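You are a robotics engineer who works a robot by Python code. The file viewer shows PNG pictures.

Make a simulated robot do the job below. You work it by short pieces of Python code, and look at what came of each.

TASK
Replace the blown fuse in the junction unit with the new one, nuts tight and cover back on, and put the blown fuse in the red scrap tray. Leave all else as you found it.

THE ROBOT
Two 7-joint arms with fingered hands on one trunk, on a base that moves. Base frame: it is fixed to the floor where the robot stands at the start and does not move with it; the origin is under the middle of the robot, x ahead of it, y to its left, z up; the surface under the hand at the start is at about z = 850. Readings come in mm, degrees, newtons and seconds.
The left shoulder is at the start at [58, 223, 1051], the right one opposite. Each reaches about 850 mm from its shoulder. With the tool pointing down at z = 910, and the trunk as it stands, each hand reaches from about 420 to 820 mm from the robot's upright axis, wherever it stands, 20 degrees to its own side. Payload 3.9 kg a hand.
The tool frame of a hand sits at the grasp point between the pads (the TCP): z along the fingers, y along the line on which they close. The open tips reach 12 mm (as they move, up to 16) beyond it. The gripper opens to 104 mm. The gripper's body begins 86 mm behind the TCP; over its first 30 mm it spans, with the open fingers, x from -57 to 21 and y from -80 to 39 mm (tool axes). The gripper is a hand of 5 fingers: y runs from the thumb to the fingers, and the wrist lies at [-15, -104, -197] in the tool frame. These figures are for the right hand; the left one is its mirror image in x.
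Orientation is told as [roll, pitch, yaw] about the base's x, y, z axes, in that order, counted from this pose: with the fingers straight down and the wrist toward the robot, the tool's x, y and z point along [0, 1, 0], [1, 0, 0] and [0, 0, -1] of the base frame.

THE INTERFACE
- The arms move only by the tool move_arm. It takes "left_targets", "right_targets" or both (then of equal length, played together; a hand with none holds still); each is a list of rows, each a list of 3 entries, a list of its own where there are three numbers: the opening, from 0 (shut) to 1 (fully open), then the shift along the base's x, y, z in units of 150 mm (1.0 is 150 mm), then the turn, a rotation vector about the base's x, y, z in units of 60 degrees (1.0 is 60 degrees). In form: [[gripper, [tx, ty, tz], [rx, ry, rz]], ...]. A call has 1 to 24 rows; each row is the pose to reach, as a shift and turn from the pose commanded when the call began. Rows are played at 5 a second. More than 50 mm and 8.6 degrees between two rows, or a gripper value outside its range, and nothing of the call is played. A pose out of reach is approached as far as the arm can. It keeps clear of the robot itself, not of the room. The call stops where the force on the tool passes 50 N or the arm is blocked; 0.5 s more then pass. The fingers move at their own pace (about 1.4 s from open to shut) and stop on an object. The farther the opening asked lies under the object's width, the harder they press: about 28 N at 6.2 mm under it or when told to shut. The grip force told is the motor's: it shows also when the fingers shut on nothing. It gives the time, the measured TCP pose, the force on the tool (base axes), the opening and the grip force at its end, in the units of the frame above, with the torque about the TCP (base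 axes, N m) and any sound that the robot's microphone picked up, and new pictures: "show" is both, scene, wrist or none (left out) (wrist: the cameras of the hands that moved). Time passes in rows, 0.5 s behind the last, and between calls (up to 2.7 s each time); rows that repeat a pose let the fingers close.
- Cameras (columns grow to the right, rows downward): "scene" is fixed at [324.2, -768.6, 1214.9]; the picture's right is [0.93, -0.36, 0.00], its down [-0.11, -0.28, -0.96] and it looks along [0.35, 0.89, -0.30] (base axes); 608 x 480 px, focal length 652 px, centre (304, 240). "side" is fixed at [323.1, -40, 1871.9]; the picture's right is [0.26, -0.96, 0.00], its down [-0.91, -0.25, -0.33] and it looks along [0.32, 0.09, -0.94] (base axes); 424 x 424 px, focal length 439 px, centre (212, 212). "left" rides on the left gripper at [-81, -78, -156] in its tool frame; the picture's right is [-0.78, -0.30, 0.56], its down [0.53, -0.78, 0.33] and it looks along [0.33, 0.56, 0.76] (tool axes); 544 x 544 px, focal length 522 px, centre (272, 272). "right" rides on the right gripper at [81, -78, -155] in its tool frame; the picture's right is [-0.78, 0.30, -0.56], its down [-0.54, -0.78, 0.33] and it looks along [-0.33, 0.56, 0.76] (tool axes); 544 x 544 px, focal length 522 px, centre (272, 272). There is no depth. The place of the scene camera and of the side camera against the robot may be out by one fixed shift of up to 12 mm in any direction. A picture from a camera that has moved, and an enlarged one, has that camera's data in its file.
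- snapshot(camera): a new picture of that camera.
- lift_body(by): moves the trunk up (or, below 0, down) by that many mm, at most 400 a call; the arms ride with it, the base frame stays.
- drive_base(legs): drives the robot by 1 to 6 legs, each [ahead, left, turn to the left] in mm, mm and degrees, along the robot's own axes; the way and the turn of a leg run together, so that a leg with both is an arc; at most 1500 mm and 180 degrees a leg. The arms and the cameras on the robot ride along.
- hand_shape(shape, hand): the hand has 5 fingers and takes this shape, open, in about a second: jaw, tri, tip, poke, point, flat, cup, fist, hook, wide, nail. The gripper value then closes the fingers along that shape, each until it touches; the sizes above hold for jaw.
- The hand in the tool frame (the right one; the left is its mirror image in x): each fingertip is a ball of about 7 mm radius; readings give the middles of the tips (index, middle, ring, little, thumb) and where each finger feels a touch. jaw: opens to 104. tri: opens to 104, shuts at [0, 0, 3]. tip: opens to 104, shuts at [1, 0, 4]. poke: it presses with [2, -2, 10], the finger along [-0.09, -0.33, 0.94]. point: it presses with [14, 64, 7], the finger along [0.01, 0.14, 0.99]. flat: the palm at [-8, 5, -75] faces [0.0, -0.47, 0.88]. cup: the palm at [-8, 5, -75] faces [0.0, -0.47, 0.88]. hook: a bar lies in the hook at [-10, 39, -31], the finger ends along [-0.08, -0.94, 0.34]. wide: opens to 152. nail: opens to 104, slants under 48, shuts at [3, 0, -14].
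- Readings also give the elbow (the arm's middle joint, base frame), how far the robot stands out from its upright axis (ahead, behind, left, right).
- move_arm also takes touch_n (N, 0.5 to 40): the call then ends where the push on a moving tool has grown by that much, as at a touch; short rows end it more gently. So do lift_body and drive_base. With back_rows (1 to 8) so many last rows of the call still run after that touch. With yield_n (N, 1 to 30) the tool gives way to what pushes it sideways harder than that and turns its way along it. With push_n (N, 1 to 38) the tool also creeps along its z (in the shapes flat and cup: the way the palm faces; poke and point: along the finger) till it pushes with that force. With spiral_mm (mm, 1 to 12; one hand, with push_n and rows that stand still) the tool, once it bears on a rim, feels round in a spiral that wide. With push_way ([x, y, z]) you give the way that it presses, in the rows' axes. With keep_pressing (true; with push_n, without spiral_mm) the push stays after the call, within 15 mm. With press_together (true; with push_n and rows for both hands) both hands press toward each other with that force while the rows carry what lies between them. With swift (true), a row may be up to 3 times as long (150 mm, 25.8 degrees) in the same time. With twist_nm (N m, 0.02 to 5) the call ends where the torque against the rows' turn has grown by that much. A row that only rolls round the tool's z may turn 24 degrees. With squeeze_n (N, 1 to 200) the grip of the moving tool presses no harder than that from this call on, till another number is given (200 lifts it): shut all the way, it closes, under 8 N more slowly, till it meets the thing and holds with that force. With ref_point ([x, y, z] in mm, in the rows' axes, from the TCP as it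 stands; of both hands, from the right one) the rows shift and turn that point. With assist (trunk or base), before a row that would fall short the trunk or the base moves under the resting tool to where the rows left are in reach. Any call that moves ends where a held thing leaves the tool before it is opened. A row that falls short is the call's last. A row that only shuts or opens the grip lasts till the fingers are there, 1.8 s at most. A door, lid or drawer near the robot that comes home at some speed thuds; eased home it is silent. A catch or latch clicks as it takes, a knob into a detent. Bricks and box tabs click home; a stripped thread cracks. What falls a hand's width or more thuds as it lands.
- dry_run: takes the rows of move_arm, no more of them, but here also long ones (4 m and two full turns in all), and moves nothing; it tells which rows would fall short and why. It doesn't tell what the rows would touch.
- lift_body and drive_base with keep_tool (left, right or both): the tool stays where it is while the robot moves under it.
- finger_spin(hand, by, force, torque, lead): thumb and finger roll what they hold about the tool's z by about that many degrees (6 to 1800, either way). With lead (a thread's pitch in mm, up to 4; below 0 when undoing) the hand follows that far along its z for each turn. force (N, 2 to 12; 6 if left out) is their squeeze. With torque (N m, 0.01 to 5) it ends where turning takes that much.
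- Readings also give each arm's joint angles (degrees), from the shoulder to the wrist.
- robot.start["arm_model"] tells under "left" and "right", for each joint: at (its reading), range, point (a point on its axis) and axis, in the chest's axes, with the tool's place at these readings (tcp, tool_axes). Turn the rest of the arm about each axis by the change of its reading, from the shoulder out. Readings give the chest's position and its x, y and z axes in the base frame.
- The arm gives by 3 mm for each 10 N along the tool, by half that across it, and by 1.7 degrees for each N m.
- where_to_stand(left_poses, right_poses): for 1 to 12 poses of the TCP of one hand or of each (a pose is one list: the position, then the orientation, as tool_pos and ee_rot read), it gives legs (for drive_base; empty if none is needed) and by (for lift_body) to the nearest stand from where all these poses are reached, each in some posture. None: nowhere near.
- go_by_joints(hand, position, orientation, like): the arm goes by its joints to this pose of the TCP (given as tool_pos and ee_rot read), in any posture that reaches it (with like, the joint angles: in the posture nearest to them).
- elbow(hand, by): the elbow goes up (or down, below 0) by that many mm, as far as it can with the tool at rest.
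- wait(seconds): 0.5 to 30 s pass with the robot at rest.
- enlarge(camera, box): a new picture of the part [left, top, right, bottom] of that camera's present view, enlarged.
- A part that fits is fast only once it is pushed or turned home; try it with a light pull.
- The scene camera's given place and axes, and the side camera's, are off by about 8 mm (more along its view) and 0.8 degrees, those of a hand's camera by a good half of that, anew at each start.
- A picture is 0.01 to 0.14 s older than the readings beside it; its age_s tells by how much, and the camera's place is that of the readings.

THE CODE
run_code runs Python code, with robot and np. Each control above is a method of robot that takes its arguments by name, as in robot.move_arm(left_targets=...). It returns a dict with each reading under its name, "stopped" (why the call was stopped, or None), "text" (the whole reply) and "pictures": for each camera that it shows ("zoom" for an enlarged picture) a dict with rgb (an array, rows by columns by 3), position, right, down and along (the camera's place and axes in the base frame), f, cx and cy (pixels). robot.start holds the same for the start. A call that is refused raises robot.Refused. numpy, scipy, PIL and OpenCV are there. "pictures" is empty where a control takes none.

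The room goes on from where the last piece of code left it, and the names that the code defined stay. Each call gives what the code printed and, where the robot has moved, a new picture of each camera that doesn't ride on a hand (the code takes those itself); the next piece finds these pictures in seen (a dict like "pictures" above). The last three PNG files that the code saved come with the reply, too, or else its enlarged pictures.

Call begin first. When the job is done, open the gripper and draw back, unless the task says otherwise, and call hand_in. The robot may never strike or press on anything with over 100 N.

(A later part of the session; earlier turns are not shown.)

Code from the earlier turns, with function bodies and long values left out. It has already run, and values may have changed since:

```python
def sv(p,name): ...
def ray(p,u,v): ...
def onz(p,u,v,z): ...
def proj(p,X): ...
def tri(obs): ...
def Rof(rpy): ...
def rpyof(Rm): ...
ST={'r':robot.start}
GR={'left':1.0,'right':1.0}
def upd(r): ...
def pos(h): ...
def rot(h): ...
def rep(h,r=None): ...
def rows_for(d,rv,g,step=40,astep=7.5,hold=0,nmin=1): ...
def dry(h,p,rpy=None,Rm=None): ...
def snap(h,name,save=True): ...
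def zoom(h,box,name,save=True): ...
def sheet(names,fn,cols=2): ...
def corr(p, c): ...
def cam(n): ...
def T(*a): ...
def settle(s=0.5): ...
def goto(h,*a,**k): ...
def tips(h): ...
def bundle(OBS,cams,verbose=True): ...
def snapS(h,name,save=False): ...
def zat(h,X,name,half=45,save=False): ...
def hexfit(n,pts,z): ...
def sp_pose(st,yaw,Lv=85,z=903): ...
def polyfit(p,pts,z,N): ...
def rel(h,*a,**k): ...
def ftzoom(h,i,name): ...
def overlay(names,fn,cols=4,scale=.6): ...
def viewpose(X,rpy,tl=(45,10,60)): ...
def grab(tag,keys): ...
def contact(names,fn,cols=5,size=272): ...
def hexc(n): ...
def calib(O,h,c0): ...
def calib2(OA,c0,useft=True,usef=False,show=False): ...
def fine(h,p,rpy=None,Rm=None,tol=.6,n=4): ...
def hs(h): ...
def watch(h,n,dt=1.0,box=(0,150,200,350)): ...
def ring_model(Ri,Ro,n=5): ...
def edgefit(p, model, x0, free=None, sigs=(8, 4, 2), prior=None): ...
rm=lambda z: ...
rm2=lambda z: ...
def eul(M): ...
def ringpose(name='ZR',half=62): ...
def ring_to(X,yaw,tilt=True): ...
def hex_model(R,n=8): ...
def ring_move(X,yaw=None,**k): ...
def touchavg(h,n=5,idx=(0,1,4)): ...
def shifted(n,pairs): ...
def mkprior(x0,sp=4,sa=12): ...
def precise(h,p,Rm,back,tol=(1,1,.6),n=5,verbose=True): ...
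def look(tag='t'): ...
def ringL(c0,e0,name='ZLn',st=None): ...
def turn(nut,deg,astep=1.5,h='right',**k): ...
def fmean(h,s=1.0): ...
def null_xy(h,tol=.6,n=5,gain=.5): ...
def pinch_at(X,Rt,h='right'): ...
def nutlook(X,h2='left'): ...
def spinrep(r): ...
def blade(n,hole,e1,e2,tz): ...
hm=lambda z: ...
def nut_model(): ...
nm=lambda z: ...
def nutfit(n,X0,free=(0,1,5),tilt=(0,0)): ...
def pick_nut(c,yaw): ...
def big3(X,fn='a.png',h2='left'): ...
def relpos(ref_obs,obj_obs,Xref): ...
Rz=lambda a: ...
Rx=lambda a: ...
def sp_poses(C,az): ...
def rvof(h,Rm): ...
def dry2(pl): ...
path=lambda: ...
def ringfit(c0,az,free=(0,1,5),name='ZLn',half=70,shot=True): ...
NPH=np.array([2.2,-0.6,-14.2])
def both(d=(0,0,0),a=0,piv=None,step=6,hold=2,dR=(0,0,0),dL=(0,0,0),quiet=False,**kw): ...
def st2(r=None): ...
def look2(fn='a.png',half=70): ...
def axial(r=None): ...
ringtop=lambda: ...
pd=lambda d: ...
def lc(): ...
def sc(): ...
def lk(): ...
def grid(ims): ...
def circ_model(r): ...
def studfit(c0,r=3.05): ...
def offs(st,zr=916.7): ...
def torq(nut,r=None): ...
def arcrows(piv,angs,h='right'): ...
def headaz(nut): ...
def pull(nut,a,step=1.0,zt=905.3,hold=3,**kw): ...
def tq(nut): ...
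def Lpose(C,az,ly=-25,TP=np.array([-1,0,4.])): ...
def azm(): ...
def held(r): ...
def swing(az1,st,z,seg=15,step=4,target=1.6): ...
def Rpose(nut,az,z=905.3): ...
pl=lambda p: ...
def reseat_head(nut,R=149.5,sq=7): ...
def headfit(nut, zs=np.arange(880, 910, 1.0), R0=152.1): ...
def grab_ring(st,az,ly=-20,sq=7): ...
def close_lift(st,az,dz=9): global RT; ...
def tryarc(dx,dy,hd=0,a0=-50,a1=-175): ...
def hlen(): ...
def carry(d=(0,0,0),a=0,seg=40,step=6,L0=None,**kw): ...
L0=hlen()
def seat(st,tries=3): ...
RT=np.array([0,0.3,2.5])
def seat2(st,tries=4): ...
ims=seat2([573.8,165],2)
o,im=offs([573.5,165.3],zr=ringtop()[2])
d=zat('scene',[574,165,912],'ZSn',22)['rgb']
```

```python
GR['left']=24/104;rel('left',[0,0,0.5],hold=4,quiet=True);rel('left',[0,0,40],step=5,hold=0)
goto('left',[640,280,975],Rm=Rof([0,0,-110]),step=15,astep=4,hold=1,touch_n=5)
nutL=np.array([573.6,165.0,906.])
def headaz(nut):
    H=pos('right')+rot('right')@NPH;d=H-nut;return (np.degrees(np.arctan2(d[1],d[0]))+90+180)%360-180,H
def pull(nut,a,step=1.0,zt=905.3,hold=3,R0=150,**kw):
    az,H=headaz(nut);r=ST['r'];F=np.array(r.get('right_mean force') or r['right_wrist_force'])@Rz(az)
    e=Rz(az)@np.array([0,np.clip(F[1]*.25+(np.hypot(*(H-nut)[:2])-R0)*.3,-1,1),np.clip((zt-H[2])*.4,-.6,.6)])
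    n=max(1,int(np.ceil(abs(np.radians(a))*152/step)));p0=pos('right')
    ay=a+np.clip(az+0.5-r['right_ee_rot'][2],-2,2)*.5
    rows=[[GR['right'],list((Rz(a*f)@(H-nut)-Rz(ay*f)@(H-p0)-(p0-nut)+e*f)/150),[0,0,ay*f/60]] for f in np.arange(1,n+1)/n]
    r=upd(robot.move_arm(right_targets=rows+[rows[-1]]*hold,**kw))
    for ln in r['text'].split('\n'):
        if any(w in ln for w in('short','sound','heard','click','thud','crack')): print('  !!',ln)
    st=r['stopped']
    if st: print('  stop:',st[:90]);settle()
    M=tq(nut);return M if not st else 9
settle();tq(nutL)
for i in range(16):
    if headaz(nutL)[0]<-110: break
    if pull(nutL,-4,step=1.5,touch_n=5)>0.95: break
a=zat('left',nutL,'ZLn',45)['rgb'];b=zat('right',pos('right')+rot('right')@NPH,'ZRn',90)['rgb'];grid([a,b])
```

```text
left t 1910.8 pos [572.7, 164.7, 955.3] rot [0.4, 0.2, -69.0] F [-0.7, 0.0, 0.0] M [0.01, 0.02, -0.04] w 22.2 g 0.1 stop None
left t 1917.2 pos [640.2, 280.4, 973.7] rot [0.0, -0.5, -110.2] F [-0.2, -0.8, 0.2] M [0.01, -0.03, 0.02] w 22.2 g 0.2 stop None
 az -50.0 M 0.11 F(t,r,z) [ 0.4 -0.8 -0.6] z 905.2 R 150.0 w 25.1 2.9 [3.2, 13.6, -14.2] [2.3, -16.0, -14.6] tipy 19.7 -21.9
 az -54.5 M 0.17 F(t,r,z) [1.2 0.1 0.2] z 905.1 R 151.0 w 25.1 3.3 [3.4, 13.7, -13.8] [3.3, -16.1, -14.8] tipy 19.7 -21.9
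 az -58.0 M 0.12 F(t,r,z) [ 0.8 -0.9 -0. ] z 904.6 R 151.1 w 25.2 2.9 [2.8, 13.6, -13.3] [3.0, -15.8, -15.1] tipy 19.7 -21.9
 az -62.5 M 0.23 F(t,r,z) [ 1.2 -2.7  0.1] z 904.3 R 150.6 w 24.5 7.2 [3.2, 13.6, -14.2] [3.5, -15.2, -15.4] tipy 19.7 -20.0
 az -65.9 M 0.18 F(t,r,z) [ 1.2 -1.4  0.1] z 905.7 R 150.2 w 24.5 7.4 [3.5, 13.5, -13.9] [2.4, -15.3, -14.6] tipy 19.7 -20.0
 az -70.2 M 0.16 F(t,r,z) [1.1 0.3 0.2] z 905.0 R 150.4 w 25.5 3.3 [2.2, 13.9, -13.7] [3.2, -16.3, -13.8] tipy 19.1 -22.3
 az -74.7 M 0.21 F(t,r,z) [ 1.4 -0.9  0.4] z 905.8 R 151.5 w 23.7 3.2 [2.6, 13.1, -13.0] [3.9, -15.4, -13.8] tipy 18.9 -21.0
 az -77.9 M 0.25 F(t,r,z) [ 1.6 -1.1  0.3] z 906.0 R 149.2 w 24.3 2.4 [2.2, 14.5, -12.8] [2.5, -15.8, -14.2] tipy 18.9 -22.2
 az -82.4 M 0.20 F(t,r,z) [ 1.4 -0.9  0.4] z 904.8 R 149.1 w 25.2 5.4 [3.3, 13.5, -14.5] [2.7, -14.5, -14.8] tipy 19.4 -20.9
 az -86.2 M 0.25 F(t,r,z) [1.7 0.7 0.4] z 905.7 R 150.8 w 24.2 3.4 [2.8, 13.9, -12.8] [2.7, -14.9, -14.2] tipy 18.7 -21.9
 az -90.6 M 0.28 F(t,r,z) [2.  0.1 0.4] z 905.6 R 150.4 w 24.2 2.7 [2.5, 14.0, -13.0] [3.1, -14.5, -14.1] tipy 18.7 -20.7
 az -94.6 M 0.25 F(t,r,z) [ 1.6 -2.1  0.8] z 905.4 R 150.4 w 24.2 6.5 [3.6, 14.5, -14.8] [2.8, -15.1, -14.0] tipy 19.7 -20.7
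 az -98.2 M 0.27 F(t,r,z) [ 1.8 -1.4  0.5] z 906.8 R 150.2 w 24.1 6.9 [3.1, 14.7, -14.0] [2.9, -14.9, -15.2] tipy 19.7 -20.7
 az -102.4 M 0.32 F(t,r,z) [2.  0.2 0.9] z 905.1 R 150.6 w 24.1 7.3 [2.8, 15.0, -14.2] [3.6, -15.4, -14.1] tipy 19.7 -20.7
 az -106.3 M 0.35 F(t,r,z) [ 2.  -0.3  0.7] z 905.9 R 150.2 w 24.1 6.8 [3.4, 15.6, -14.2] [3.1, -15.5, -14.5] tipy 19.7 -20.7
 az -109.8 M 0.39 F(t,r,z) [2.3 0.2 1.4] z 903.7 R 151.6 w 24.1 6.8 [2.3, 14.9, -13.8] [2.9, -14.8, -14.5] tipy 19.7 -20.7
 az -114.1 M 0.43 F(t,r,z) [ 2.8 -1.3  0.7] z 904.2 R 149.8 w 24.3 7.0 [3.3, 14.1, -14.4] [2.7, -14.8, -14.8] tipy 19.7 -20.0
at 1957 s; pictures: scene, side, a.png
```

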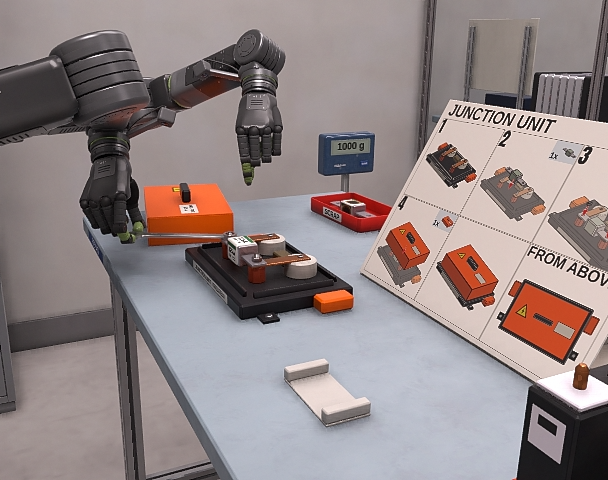

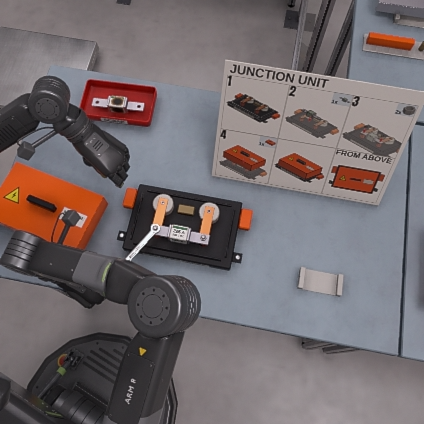

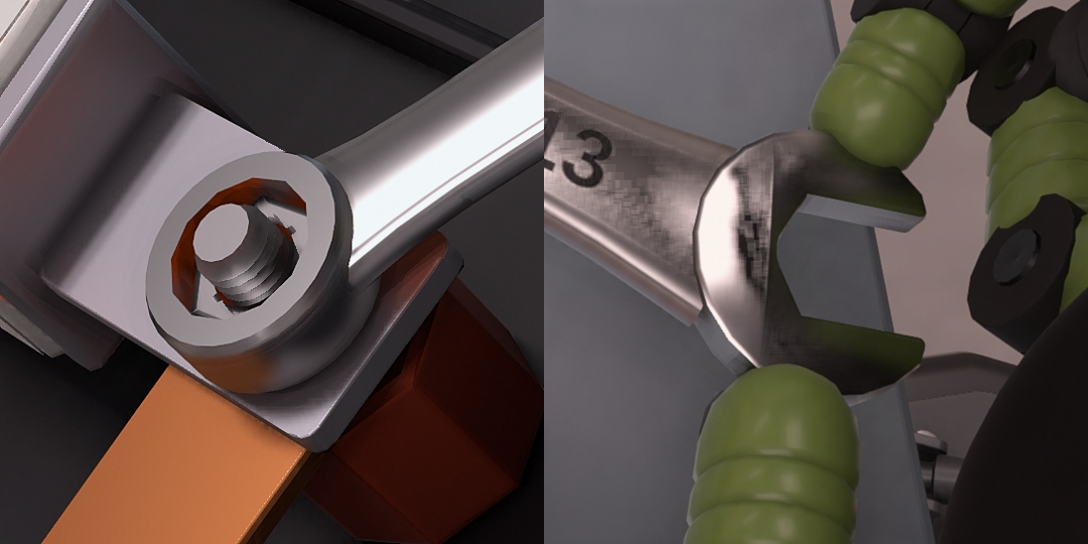

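```python
pull(nutL,3,step=1.0);pull(nutL,0)
az,H=headaz(nutL);print(az)
p,RL=Lpose([573.8,165,910.4],az,-20,np.array([0.5,-0.6,3.6]))
GR['left']=24/104
goto('left',p+[15,25,55],Rm=RL,step=12,astep=4,touch_n=4)
goto('left',p+[0,0,35],Rm=RL,step=8,touch_n=4,hold=1)
goto('left',p+[0,0,14],Rm=RL,step=5,touch_n=3,hold=1);settle()
xr,imr=ringfit([573.8,165,910.3],az,half=80)
a=grab_ring(xr[:2],az)
d=zat('scene',[574,165,912],'ZSn',28)['rgb'];grid([imr,a,pd(d)]);tq(nutL)
```

```text
az -111.1 M 0.02 F(t,r,z) [ 0.1 -0.2 -0.3] z 905.3 R 151.1 w 24.8 3.4 [2.7, 13.4, -13.4] [4.0, -15.4, -15.0] tipy 18.8 -21.7
 az -111.1 M 0.04 F(t,r,z) [ 0.4 -1.3 -0.2] z 905.3 R 150.7 w 24.8 2.4 [2.9, 14.2, -12.8] [3.4, -16.1, -15.5] tipy 18.8 -21.7
-111.11791439469232
left t 1967.2 pos [589.5, 188.3, 969.5] rot [0.1, 0.0, -130.6] F [-0.4, 0.2, 0.1] M [0.01, 0.0, -0.02] w 22.2 g 0.1 stop None
left t 1969.8 pos [572.2, 164.5, 948.1] rot [-0.2, 0.3, -131.6] F [-0.3, -0.4, 0.4] M [0.0, 0.01, 0.04] w 22.2 g 0.1 stop None
left t 1971.8 pos [574.8, 166.5, 928.8] rot [0.0, -0.2, -131.2] F [0.2, 0.4, -0.8] M [0.04, -0.04, 0.0] w 22.2 g 0.1 stop None
  ring [ 574.1  163.7  910.3    0.     0.  -112.6] score 4.3 in tool [ 1.5  2.6 18.6]
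  err(tool) [-0.4 -0.9  0.8] rv [ 0.2 -0.1  0.1]
left t 1978.1 pos [572.7, 161.2, 912.6] rot [0.0, -0.2, -131.2] F [-0.1, -1.1, -0.1] M [-0.04, -0.01, 0.02] w 22.8 g 0.1 stop None
  tips [[-0.5, 19.3, 3.9], [8.0, -4.3, -48.6], [24.8, -7.3, -55.2], [36.0, -7.9, -60.9], [0.2, -21.2, 2.4]] 
  touch [None, None, None, None, [-0.3, -17.4, 7.7]]
  ring [ 574.2  163.3  910.3    0.     0.  -111.5] score 4.4 in tool [-0.3 -2.6  2.3]
 az -111.1 M -0.02 F(t,r,z) [-0.  -1.4 -0.3] z 904.7 R 149.4 w 24.7 3.0 [2.9, 14.4, -13.9] [2.7, -15.5, -13.7] tipy 19.3 -21.1
at 1978 s; pictures: scene, side, a.png
```

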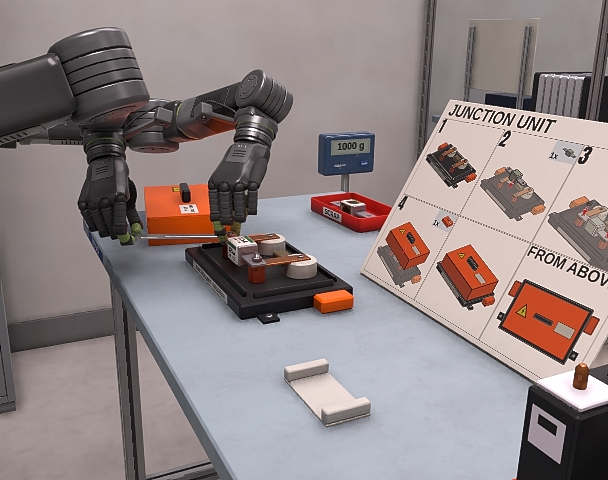

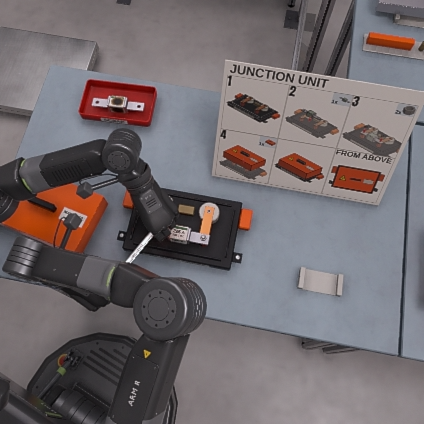

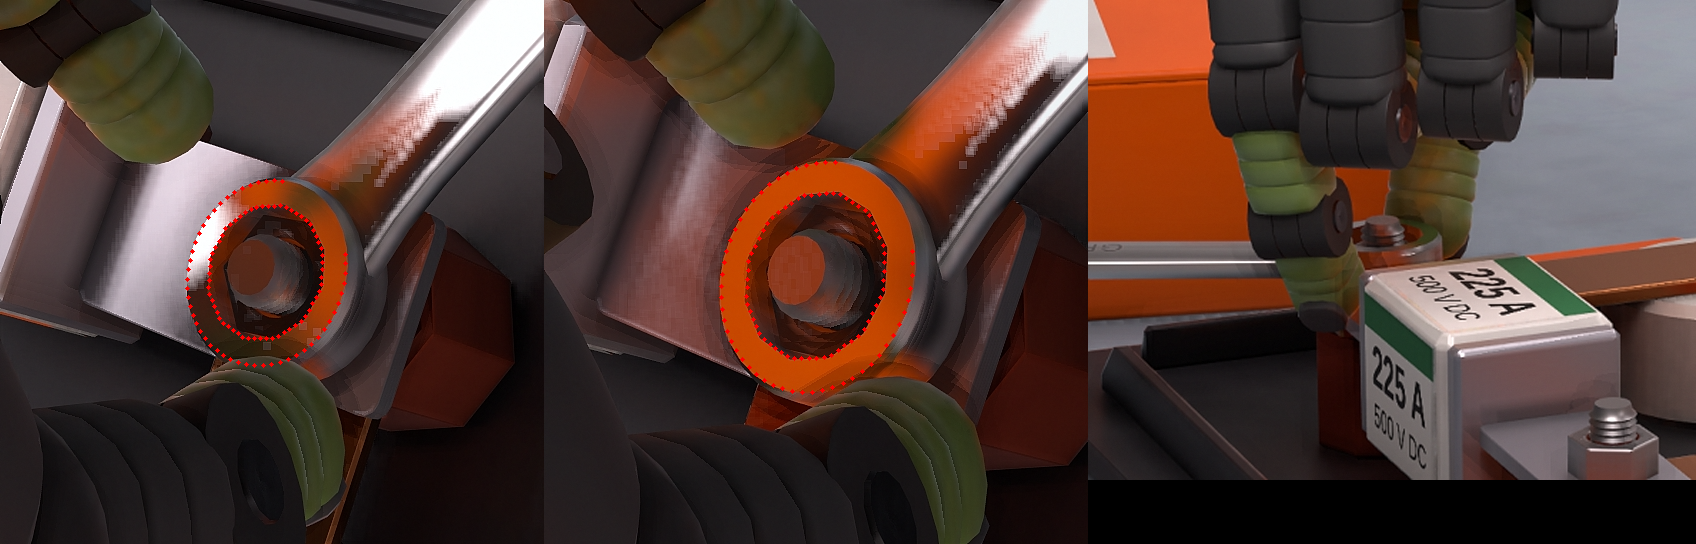

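```python
p=pos('left')-rot('left')[:,1]*1.8+[0,0,1.5]-rot('left')[:,0]*0.5
precise('left',p,rot('left'),[0,0,2],tol=(.8,1.3,.7),n=4);rep('left');hs('left')
def close_lift(st,az,dz=9,push=2):
    global RT
    GR['left']=0.0
    r=upd(robot.move_arm(left_targets=[[0.0,[0,0,0],[0,0,0]]]*(6 if not push else 2),squeeze_n=7,**({'push_n':push} if push else {})));rep('left');hs('left')
    xr,a=ringfit([st[0],st[1],910.3],az,half=70)
    RT=(xr[:3]-pos('left'))@rot('left');settle();st2()
    r=both([0,0,dz/2],step=.7,hold=2,touch_n=6)
    if held(r): r=both([0,0,dz/2],step=.7,hold=2,touch_n=6)
    hs('left')
    xr,b=ringfit(ringtop(),az,half=70);return a,b
a,b=close_lift([574.1,163.5],az,10,push=0)
d=zat('scene',[574,165,912],'ZSn',28)['rgb'];grid([a,b,pd(d)])
```

```text
err(tool) [-0.6 -1.6 -1.5] rv [0. 0. 0.]
  err(tool) [ 1.4  0.9 -0.7] rv [0. 0. 0.]
  err(tool) [-0.4 -1.2 -0.8] rv [0. 0. 0.]
  err(tool) [-0.6  1.5  0.2] rv [0. 0. 0.]
left t 1984.0 pos [575.0, 163.6, 914.3] rot [0.0, -0.2, -131.2] F [0.6, 0.0, -0.6] M [-0.02, -0.01, 0.0] w 21.4 g 0.1 stop None
  tips [[0.2, 18.9, 3.6], [7.2, -4.0, -46.9], [24.8, -7.3, -55.2], [36.0, -7.9, -60.9], [-0.1, -21.2, 2.5]] 
  touch None
left t 1986.0 pos [575.2, 163.4, 914.6] rot [0.2, 0.2, -130.9] F [0.4, 0.2, 0.2] M [-0.05, 0.0, 0.05] w 14.2 g 6.6 stop None
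  tips [[-1.1, 14.7, 3.8], [7.7, -2.8, -57.8], [24.8, -6.3, -64.6], [36.1, -5.8, -70.1], [-0.3, -17.7, 2.9]] 
  touch [[-1.9, 10.5, 5.5], None, None, None, [-0.3, -11.6, 3.6]]
  ring [ 573.7  162.7  910.3    0.     0.  -113.2] score 3.9 in tool [-0.7  1.5  4.3]
  l [575.2, 163.4, 914.6] [0.2, 0.2, -130.9] F [0.43, -0.34, 0.57] w 13.6 g 6.8 touch [[-1.7, 10.3, 5.0], None, None, None, [1.4, -11.1, 2.8]]
  r [435.6, 217.7, 890.3] [15.3, -0.3, -110.4] F [-1.35, 0.86, -0.36] w 24.7 g 3.7 touch [[2.2, 14.1, -14.1], None, None, None, [3.1, -15.8, -13.3]]
  t 1986.5 ringtop [573.7 162.7 910.3] az 248.0 len 150.3 dz -5.7 
  l [574.9, 163.7, 919.0] [0.2, 0.2, -130.9] F [1.22, -0.01, -0.93] w 13.6 g 7.0 touch [[-2.2, 9.7, 4.5], None, None, None, [0.8, -10.4, 2.3]]
  r [434.9, 218.5, 895.1] [15.3, -0.3, -110.4] F [-2.29, 1.11, -0.47] w 23.6 g 7.5 touch [[2.9, 13.3, -12.7], None, None, None, [1.6, -15.3, -14.1]]
  t 1988.9 ringtop [573.4 163.  914.7] az 247.9 len 150.9 dz -5.3 
  l [573.4, 162.8, 924.9] [0.3, 0.2, -130.9] F [0.8, -0.62, -0.61] w 13.6 g 6.9 touch [[-1.4, 9.9, 4.1], None, None, None, [0.2, -11.5, 3.4]]
  r [435.2, 218.1, 900.0] [15.3, -0.3, -110.4] F [-0.58, 0.65, -0.39] w 25.4 g 2.7 touch [[3.4, 13.8, -14.1], None, None, None, [3.3, -16.0, -15.6]]
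  t 1991.1 ringtop [571.9 162.1 920.6] az 247.5 len 149.4 dz -6.3 
  tips [[-1.1, 14.7, 3.8], [7.8, -1.7, -59.2], [25.1, -4.2, -66.2], [36.8, -5.4, -71.1], [-0.1, -16.1, 2.9]] 
  touch [[-1.4, 9.9, 4.1], None, None, None, [0.2, -11.5, 3.4]]
  ring [ 574.2  162.2  920.6    0.     0.  -110.4] score 3.3 in tool [ 0.9 -0.1  4.3]
at 1991 s; pictures: scene, side, a.png
```

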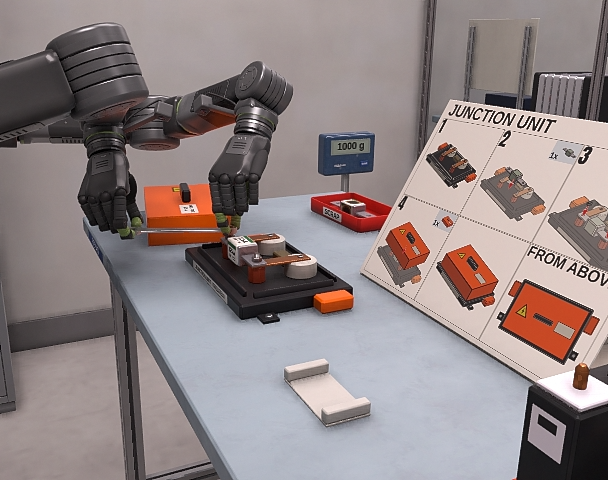

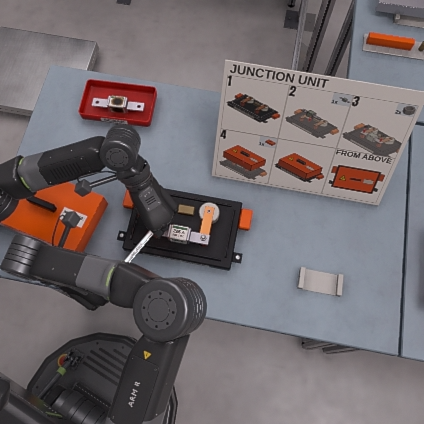

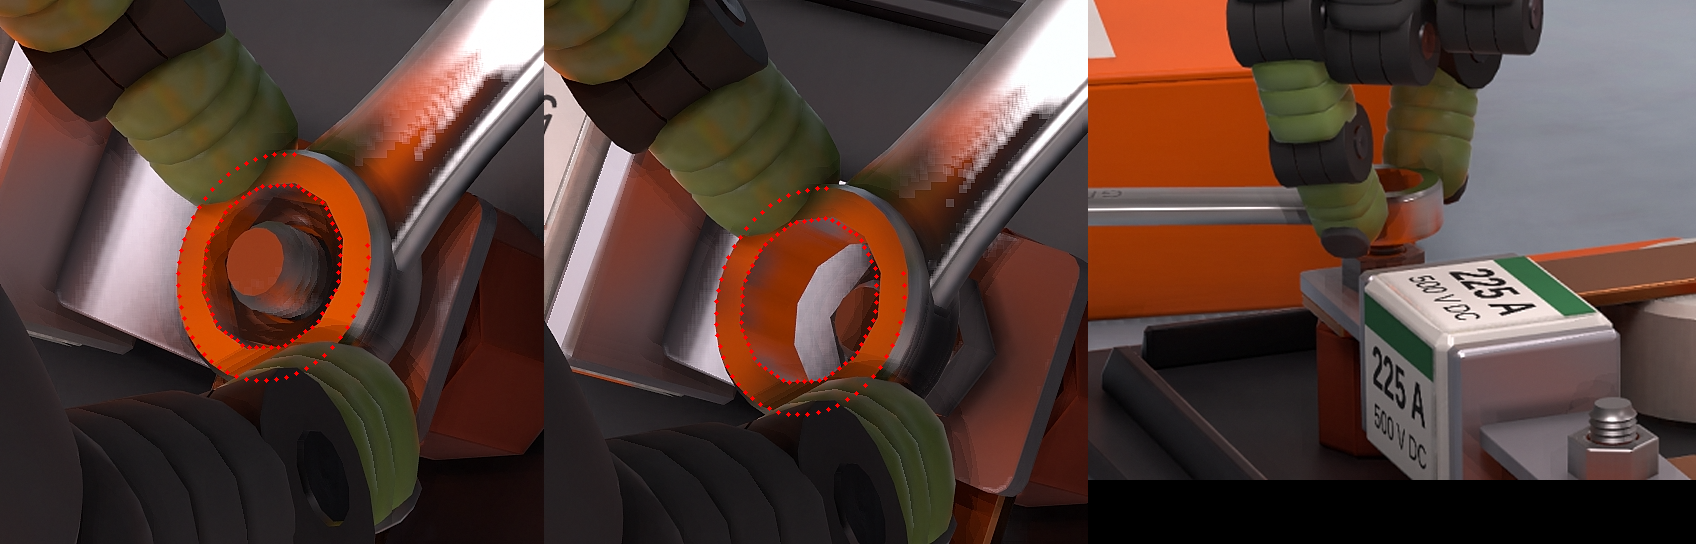

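```python
RT=np.array([0.2,0.2,3.0])
def swing(az1,st,z,seg=13,step=4,L0=150):
    n=max(1,int(np.ceil(abs(az1-azm())/seg)))
    for i in range(n):
        c,u=axial();C=ringtop();d=np.clip(np.array([*st,z])-C,-2.5,2.5)*.7
        H=pos('right')+rot('right')@NPH;ez=np.clip((z-5.5-H[2])*.5,-1,1)
        e=np.clip(c*0.25+(L0-hlen())*0.4,-1.5,1.5)
        r=both(d,a=(az1-azm())/(n-i),piv=C,step=step,hold=2,dR=-u*e+[0,0,ez-d[2]*.7],quiet=True)
        c,u=axial();t=r.get('left_touch') or [None]*5;t2=r.get('right_touch') or [None]*5
        print('  az %.1f'%azm(),np.round(ringtop(),1),'len %.1f ax %.1f'%(hlen(),c),'FL',r.get('left_mean force'),'wL',r['left_grip_width'],r['left_grasp_force'],t[0],t[4],'wR',r['right_grip_width'],r['right_grasp_force'],t2[0],t2[4])
        if r['stopped'] or not held(r) or abs(c)>5: print('STOP');break
    return r
r=swing(-50.3,[573.6,164.8],921)
o,im=offs([573.6,165],zr=ringtop()[2]);d=zat('scene',[574,165,912],'ZSn',22)['rgb'];b=zat('right',pos('right')+rot('right')@NPH,'ZRn',90)['rgb'];grid([im,pd(d),b])
```

```text
az -99.6 [572.5 163.7 920.6] len 149.7 ax 1.4 FL [1.15, -0.66, -0.4] wL 13.6 7.3 [-1.8, 10.1, 4.0] [0.9, -11.1, 2.4] wR 24.7 3.2 [3.7, 13.7, -13.9] [2.9, -15.8, -13.9]
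  az -87.8 [574.  163.9 921.4] len 150.9 ax 0.1 FL [0.16, -0.26, -0.4] wL 13.6 7.1 [-1.5, 9.6, 3.8] [1.5, -10.5, 2.7] wR 25.0 3.3 [3.0, 14.3, -13.9] [3.7, -15.5, -13.9]
  az -74.2 [573.  165.4 920.2] len 151.0 ax 1.2 FL [1.41, 0.01, -0.22] wL 13.5 6.2 [-1.9, 10.7, 4.6] [0.7, -10.6, 2.7] wR 25.0 2.4 [2.4, 14.0, -12.9] [3.4, -15.7, -13.6]
  az -62.4 [574.2 166.6 920.7] len 149.9 ax 0.7 FL [0.68, -0.03, -0.24] wL 13.5 7.3 [-1.8, 10.2, 4.3] [0.9, -11.0, 3.0] wR 25.0 2.8 [2.6, 14.1, -13.9] [2.5, -16.3, -13.6]
  az -51.0 [573.8 164.  921.5] len 151.4 ax 0.1 FL [0.34, -0.24, 0.01] wL 13.3 7.0 [-1.8, 10.6, 4.0] [1.3, -10.6, 3.4] wR 25.0 2.7 [3.1, 13.9, -13.9] [2.1, -16.5, -13.7]
  ring [571.6 164.2 921.5   0.    0.  -51.8] score 3.5 in tool [-1.8 -0.7  3. ]
  stud [572.9 165. ] 5.8 ring-stud [-1.3 -0.8] ring yaw -51.8
at 2004 s; pictures: scene, side, a.png
```

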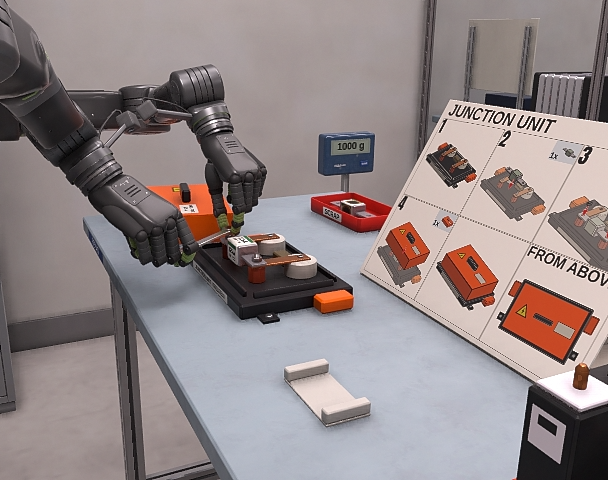

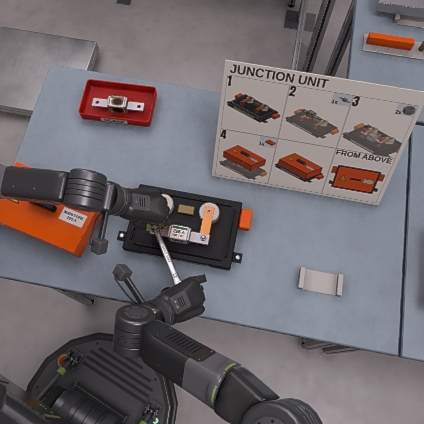

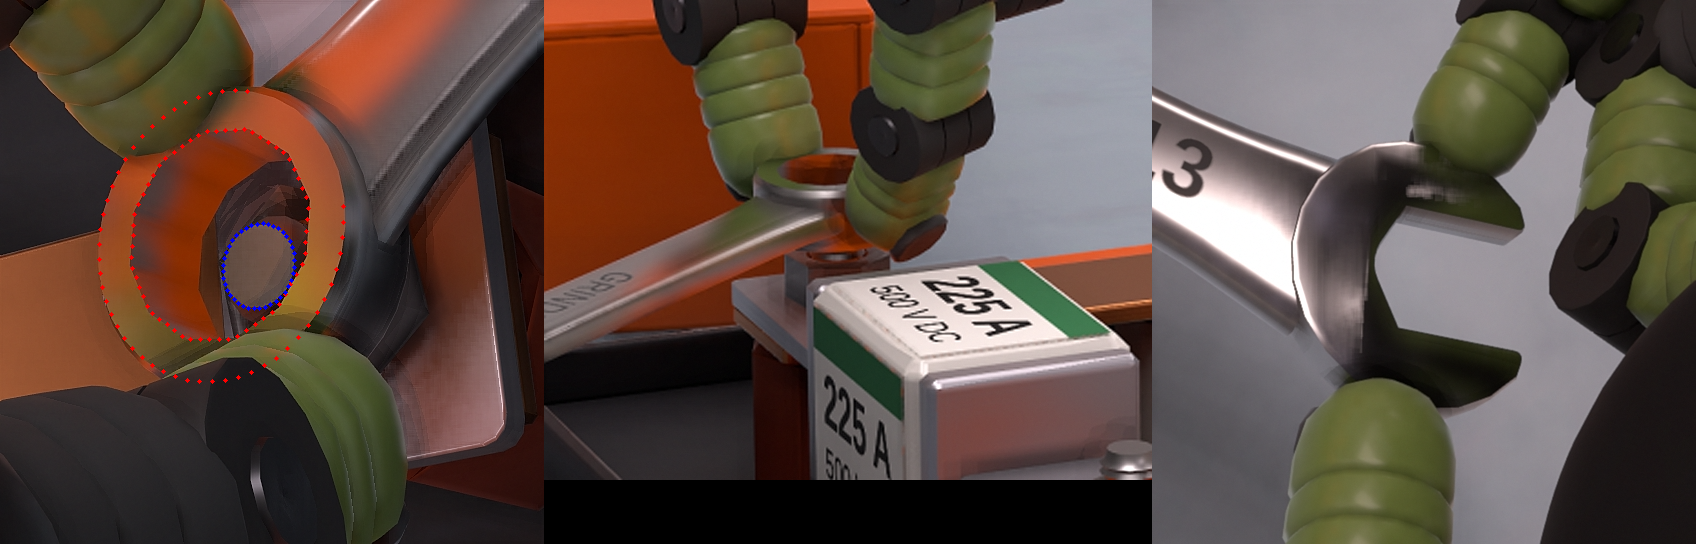

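```python
both([1.0,0.6,-2],a=0.4,step=.5,hold=2,quiet=True)
r=both([0,0,-5],step=.45,hold=2,touch_n=2.5)
ims=[]
if ringtop()[2]>914.8: ims=seat2([573.6,165],3)
if ringtop()[2]<915.8:
    r=both([0,0,910.5-ringtop()[2]],dR=[0,0,1],step=.45,hold=2,touch_n=3)
o,im=offs([573.5,165.3],zr=ringtop()[2]);d=zat('scene',[574,165,912],'ZSn',22)['rgb'];grid(ims[-1:]+[im,pd(d)])
```

```text
l [575.6, 164.9, 916.4] [0.0, 0.4, -69.0] F [0.98, 0.81, 0.61] w 12.6 g 6.9 touch [[-2.2, 10.0, 3.8], None, None, None, [1.4, -10.2, 3.9]]
  r [460.1, 69.0, 893.8] [15.1, -0.4, -48.9] F [-2.27, -1.17, -0.32] w 24.1 g 7.1 touch [[3.2, 14.8, -13.1], None, None, None, [3.3, -14.5, -15.2]]
  t 2009.4 ringtop [575.9 164.8 913.4] az -50.6 len 151.8 dz -5.3 
  l [573.8, 164.9, 915.0] [0.0, 0.3, -69.0] F [0.27, -0.16, 0.22] w 12.6 g 7.3 touch [[-2.2, 10.3, 4.5], None, None, None, [1.8, -9.8, 4.4]]
  r [460.6, 69.9, 892.9] [15.1, -0.4, -48.9] F [-2.17, -1.36, -0.3] w 23.6 g 6.8 touch [[2.7, 14.9, -12.2], None, None, None, [3.2, -15.1, -14.3]]
  t 2012.1 ringtop [574.1 164.8 912. ] az -50.3 len 149.5 dz -4.8 
  ring [573.9 165.2 912.    0.    0.  -51.4] score 4.1 in tool [ 0.2 -0.3  3. ]
  stud [573.7 165.3] 5.2 ring-stud [ 0.2 -0.1] ring yaw -51.4
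at 2012 s; pictures: scene, side, a.png
```

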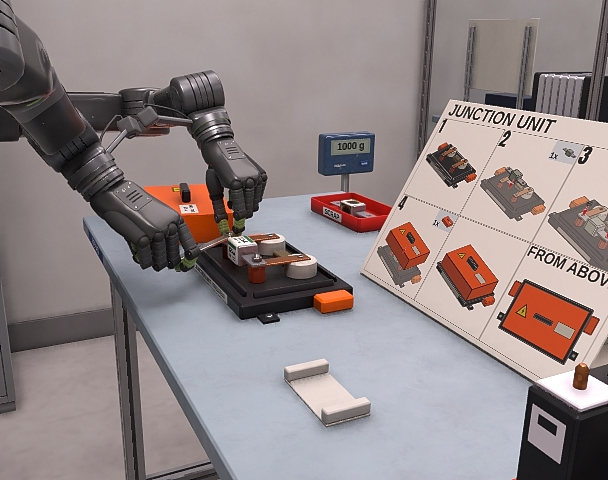

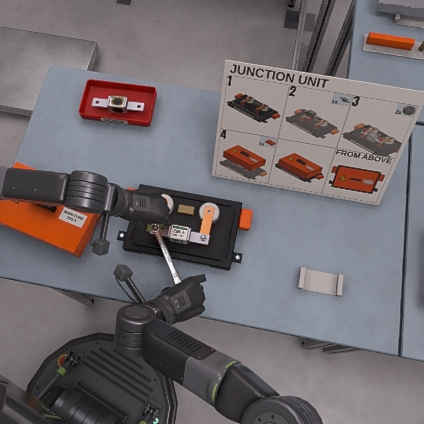

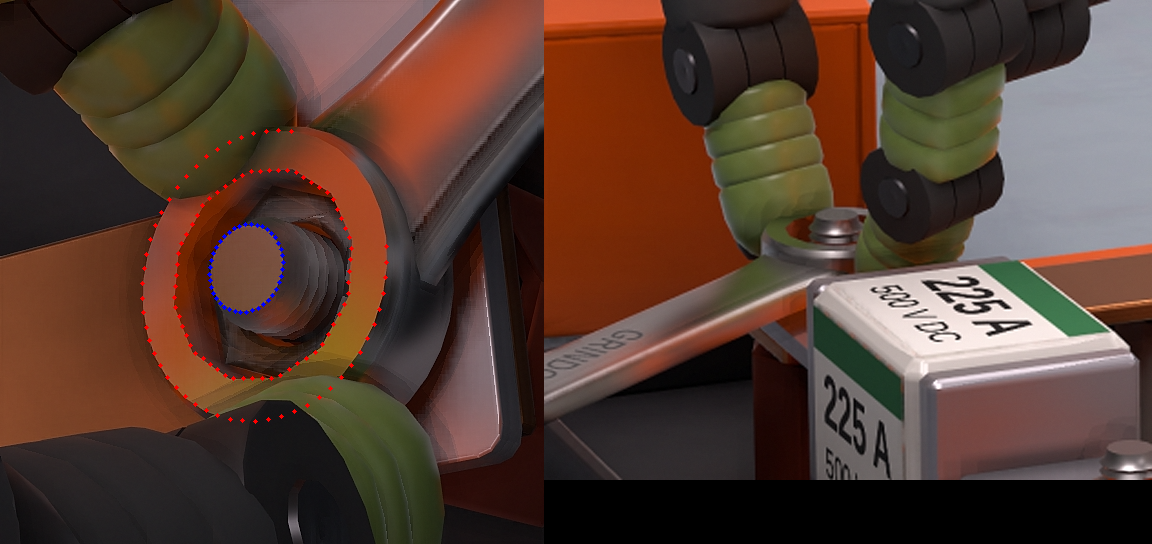

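```python
GR['left']=24/104;rel('left',[0,0,0.5],hold=4,quiet=True);rel('left',[0,0,40],step=5,hold=0)
goto('left',[640,280,975],Rm=Rof([0,0,-110]),step=15,astep=4,hold=1,touch_n=5)
upd(robot.move_arm(right_targets=[[0.0,[0,0,0],[0,0,0]]]*4,squeeze_n=10));tq(nutL)
for i in range(22):
    az=headaz(nutL)[0]
    if az<-124: break
    if pull(nutL,-4 if az>-98 else -2.5,step=1.4,zt=906,touch_n=5)>1.15: break
a=zat('left',nutL,'ZLn',45)['rgb'];b=zat('right',pos('right')+rot('right')@NPH,'ZRn',90)['rgb'];grid([a,b]);rep('right')
```

```text
left t 2016.2 pos [574.5, 166.8, 955.0] rot [0.0, 0.4, -69.1] F [0.0, 1.0, 0.2] M [0.0, -0.02, 0.0] w 21.5 g 0.0 stop None
left t 2022.6 pos [640.8, 279.0, 973.1] rot [0.3, -0.2, -110.2] F [0.3, 0.2, -0.4] M [-0.03, 0.02, -0.01] w 21.5 g 0.0 stop None
 az -50.1 M 0.03 F(t,r,z) [ 0.2 -2.6 -0. ] z 907.1 R 149.5 w 23.9 10.7 [2.6, 14.1, -14.1] [2.8, -16.4, -13.6] tipy 18.3 -21.1
 az -54.5 M 0.36 F(t,r,z) [ 2.2 -1.3  0.6] z 907.8 R 150.1 w 23.9 10.3 [3.7, 15.3, -12.6] [3.0, -14.9, -15.5] tipy 18.6 -20.3
 az -58.4 M 0.41 F(t,r,z) [2.5 0.2 0.3] z 906.5 R 150.2 w 23.4 10.2 [3.3, 15.6, -13.7] [2.8, -14.9, -14.8] tipy 18.9 -21.1
 az -61.9 M 0.47 F(t,r,z) [ 3.  -1.3  1. ] z 906.0 R 151.7 w 23.4 10.0 [3.2, 15.0, -12.8] [2.9, -15.3, -15.4] tipy 18.9 -20.2
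 az -65.4 M 0.48 F(t,r,z) [ 3.1 -2.1  1.1] z 905.7 R 151.3 w 23.4 9.7 [3.2, 14.9, -13.3] [3.8, -14.6, -14.5] tipy 18.9 -19.9
 az -70.0 M 0.48 F(t,r,z) [ 2.9 -1.4  0.4] z 906.7 R 151.6 w 23.4 9.7 [4.0, 15.0, -13.5] [4.3, -14.7, -15.2] tipy 18.9 -19.9
 az -73.9 M 0.55 F(t,r,z) [ 3.4 -1.5  1.1] z 905.5 R 150.5 w 23.5 10.2 [3.1, 15.0, -14.1] [4.1, -14.5, -15.1] tipy 19.1 -19.9
 az -78.0 M 0.65 F(t,r,z) [ 4.  -0.7  1. ] z 907.2 R 151.1 w 23.4 10.4 [3.8, 14.5, -14.2] [2.9, -15.4, -13.8] tipy 19.5 -21.2
 az -81.7 M 0.55 F(t,r,z) [ 3.5 -0.3  1.1] z 905.6 R 150.5 w 23.4 10.3 [3.3, 15.3, -13.9] [3.0, -15.0, -14.1] tipy 19.5 -21.2
 az -85.7 M 0.62 F(t,r,z) [ 3.8 -0.4  1.2] z 907.3 R 149.6 w 23.4 9.9 [3.1, 16.1, -14.3] [2.8, -14.3, -13.8] tipy 19.5 -21.2
 az -89.8 M 0.60 F(t,r,z) [3.7 1.8 0.9] z 906.1 R 150.7 w 23.7 10.0 [2.1, 15.2, -14.1] [2.7, -15.4, -15.3] tipy 19.5 -20.5
 az -93.5 M 0.67 F(t,r,z) [ 4.2 -0.3  1.1] z 905.6 R 151.0 w 23.9 10.1 [1.6, 15.4, -14.0] [2.8, -14.3, -15.4] tipy 19.5 -20.0
 az -98.2 M 0.67 F(t,r,z) [ 4.2 -0.1  1.4] z 905.2 R 150.1 w 23.9 9.8 [2.4, 15.6, -13.7] [2.0, -14.7, -15.0] tipy 19.5 -20.0
 az -100.1 M 0.66 F(t,r,z) [ 4.1 -0.2  1.2] z 905.2 R 150.3 w 23.8 10.0 [2.8, 15.1, -14.6] [3.6, -16.0, -15.0] tipy 19.5 -19.6
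 az -103.4 M 0.78 F(t,r,z) [4.9 0.4 1.2] z 906.5 R 150.7 w 23.8 9.8 [2.5, 14.8, -14.5] [3.0, -15.2, -14.7] tipy 19.5 -19.6
 az -105.6 M 0.68 F(t,r,z) [ 4.8 -0.9  1.4] z 905.9 R 150.1 w 23.8 9.8 [3.1, 14.9, -14.3] [2.8, -15.2, -14.6] tipy 19.5 -19.6
 az -108.0 M 0.73 F(t,r,z) [5.  0.3 1.8] z 905.2 R 150.0 w 23.8 10.3 [2.9, 14.4, -13.0] [3.4, -15.2, -15.2] tipy 19.5 -19.6
 az -110.2 M 0.75 F(t,r,z) [ 4.9 -1.5  0.8] z 906.1 R 150.3 w 23.9 9.9 [3.2, 15.2, -14.4] [2.5, -14.0, -15.4] tipy 19.5 -19.6
 az -113.0 M 0.75 F(t,r,z) [ 4.8 -0.9  0.1] z 906.9 R 150.9 w 23.9 10.0 [2.7, 14.6, -13.8] [3.4, -15.3, -15.6] tipy 19.5 -19.6
 az -115.3 M 0.89 F(t,r,z) [ 5.8 -0.7  0.5] z 907.6 R 150.2 w 23.9 10.5 [1.9, 15.4, -13.8] [2.7, -14.2, -15.2] tipy 19.5 -20.4
 az -117.0 M 1.46 F(t,r,z) [9.2 0.9 2.4] z 904.6 R 148.8 w 24.7 10.2 [3.0, 16.1, -14.4] [2.7, -14.2, -16.3] tipy 20.0 -19.0
right t 2066.9 pos [442.1, 231.1, 890.3] rot [15.2, -0.7, -117.2] F [-2.7, -8.6, 2.2] M [0.1, 0.01, 0.1] w 24.7 g 10.2 stop None
at 2067 s; pictures: scene, side, a.png
```

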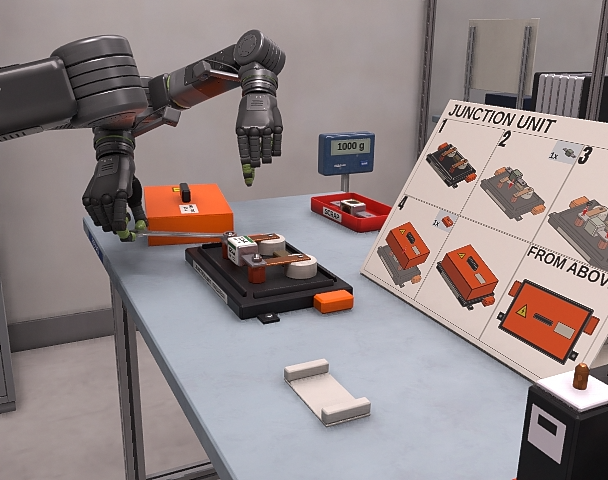

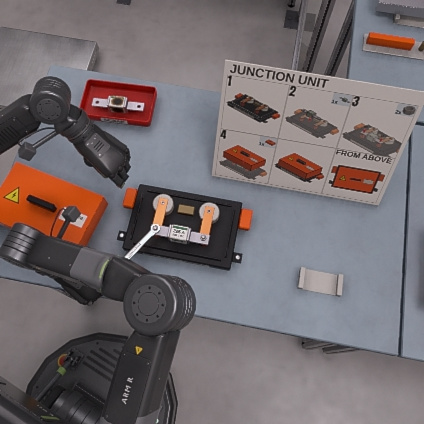

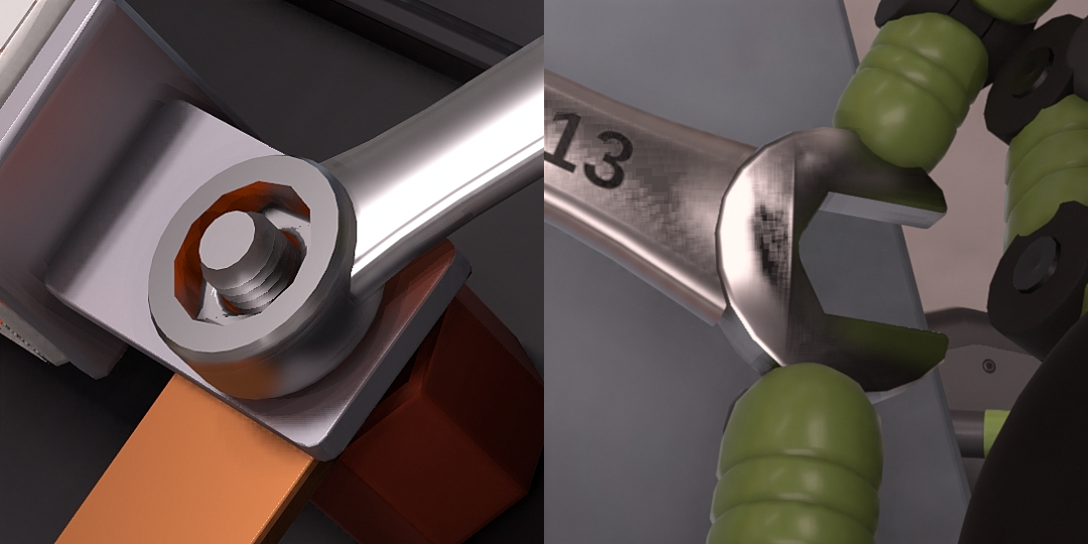

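```python
for i in range(3):
    az,H=headaz(nutL);r=rel('right',-Rz(az)[:,0]*1.3,step=.45,hold=3,quiet=True,touch_n=5)
    if r['stopped']: settle()
    if tq(nutL)>1.7 or r['stopped']: break
a=zat('left',nutL,'ZLn',45)['rgb']
for i in range(3):
    az,H=headaz(nutL)
    if pull(nutL,1.8,step=1.0,zt=905.5)<0.12: break
upd(robot.move_arm(right_targets=[[0.0,[0,0,0],[0,0,0]]]*4,squeeze_n=7));tq(nutL)
b=zat('right',pos('right')+rot('right')@NPH,'ZRn',90)['rgb'];grid([a,b]);rep('right')
```

```text
az -117.2 M 1.78 F(t,r,z) [11.9  0.8  2.7] z 906.2 R 149.2 w 24.7 10.0 [2.0, 18.0, -13.8] [3.6, -13.2, -14.7] tipy 20.0 -19.2
 az -116.7 M 0.79 F(t,r,z) [5.2 0.5 0.8] z 906.0 R 150.7 w 24.6 10.0 [2.7, 14.7, -14.1] [3.2, -14.7, -14.9] tipy 19.5 -19.9
 az -115.1 M 0.21 F(t,r,z) [1.2 0.  0.4] z 904.8 R 151.6 w 24.0 4.4 [3.4, 14.9, -14.0] [2.7, -14.7, -14.0] tipy 19.5 -20.6
 az -113.8 M 0.02 F(t,r,z) [ 0.1 -2.4 -0.4] z 903.7 R 150.8 w 24.2 9.1 [2.8, 13.3, -14.5] [3.4, -15.0, -14.9] tipy 18.6 -21.6
 az -113.9 M 0.02 F(t,r,z) [ 0.  -2.5 -0.2] z 903.7 R 150.9 w 23.7 7.0 [3.1, 14.6, -13.6] [3.5, -14.8, -15.2] tipy 18.6 -21.6
right t 2075.2 pos [436.7, 224.8, 889.4] rot [14.9, -0.5, -112.5] F [-2.8, -0.1, 0.2] M [-0.01, 0.0, 0.01] w 23.7 g 7.0 stop None
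at 2075 s; pictures: scene, side, a.png
```

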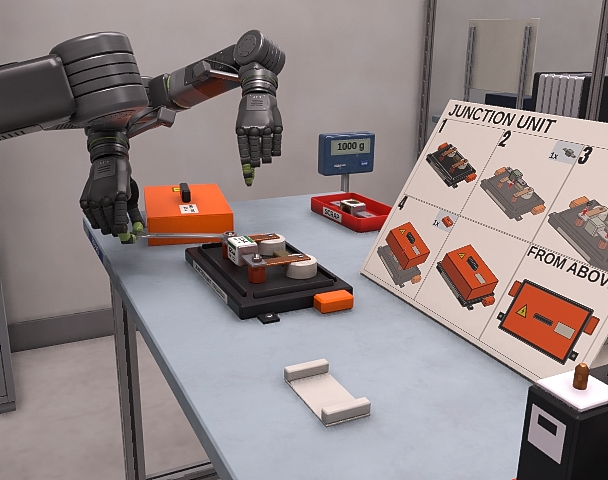

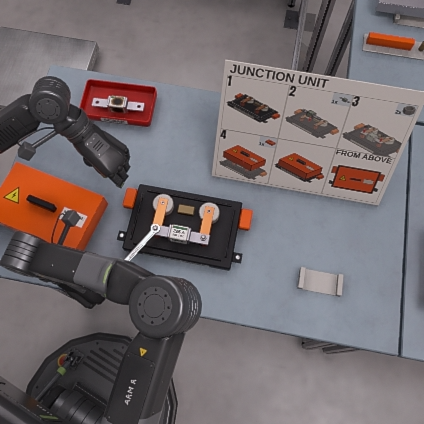

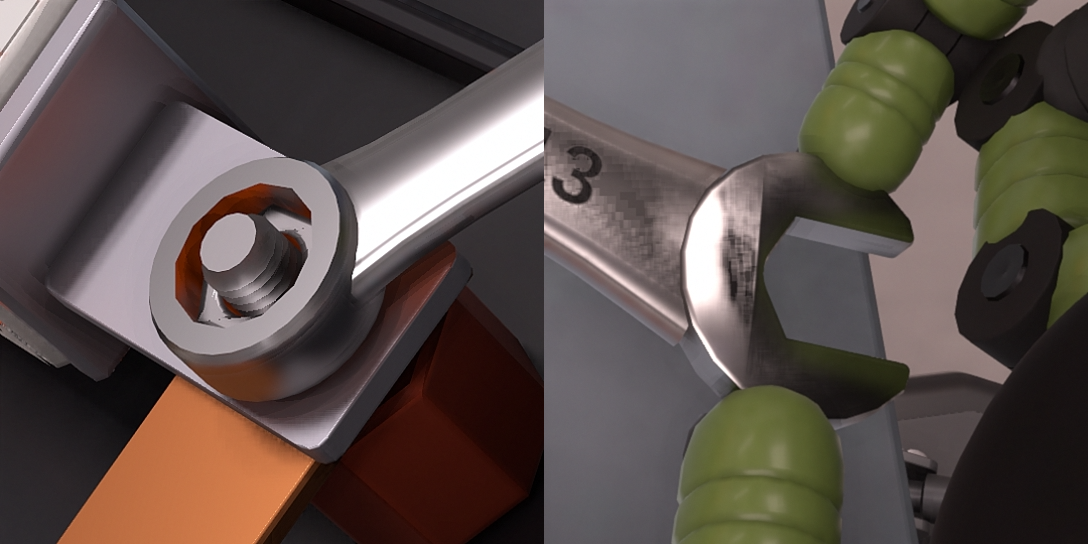

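```python
pull(nutL,0.8,zt=905.8)
az,H=headaz(nutL);print(az)
p,RL=Lpose([574.1,163.6,910.4],az,-20,np.array([0.6,-0.6,3.6]))
GR['left']=25/104
goto('left',p+[15,25,55],Rm=RL,step=12,astep=4,touch_n=4,quiet=True)
goto('left',p+[0,0,35],Rm=RL,step=8,touch_n=4,hold=1,quiet=True)
goto('left',p+[0,0,12],Rm=RL,step=5,touch_n=3,hold=1);settle()
xr,imr=ringfit([573.8,164,910.8],az,half=80)
p,RL=Lpose([xr[0],xr[1],909.9],az,-20,np.array([0.6,-0.6,3.6]))
goto('left',p+[0,0,3],Rm=RL,step=2,touch_n=2.5,hold=2,quiet=True)
precise('left',p,RL,[0,0,2],tol=(.8,1.3,.7),n=5);rep('left');hs('left')
xr,a=ringfit([573.8,164,910.8],az,half=70)
d=zat('scene',[574,165,912],'ZSn',28)['rgb'];grid([imr,a,pd(d)]);tq(nutL)
```

```text
az -112.4 M 0.03 F(t,r,z) [-0.  -0.7 -0.6] z 905.3 R 149.6 w 24.3 3.2 [3.1, 14.3, -13.2] [2.8, -16.2, -13.8] tipy 19.0 -22.6
-112.37560440584377
left t 2087.8 pos [573.1, 164.4, 926.5] rot [0.4, 0.2, -132.6] F [0.8, -0.2, 0.3] M [0.0, 0.0, 0.01] w 21.5 g 0.0 stop None
  ring [ 574.6  163.3  910.8    0.     0.  -115.2] score 4.3 in tool [ 1.9 -0.1 15.9]
  err(tool) [-1.4  1.3  2.7] rv [ 0.1 -0.1 -0.3]
  err(tool) [-0.1 -0.4 -0. ] rv [ 0.1 -0.1 -0.3]
left t 2093.1 pos [573.5, 162.9, 913.5] rot [0.0, -0.2, -132.1] F [0.1, 1.0, 0.6] M [0.02, 0.0, -0.01] w 21.4 g 0.1 stop None
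  tips [[-0.1, 20.3, 5.4], [9.3, -3.3, -48.4], [25.2, -7.2, -54.9], [35.4, -8.6, -60.6], [-0.3, -19.9, 2.9]] 
  touch None
  ring [ 573.5  164.7  910.8    0.     0.  -113.4] score 4.5 in tool [-1.2 -1.4  2.7]
 az -112.3 M 0.02 F(t,r,z) [-0.4 -1.3 -0.2] z 905.3 R 149.6 w 24.3 3.2 [2.8, 13.5, -13.2] [3.3, -15.6, -14.9] tipy 19.0 -22.6
at 2093 s; pictures: scene, side, a.png
```

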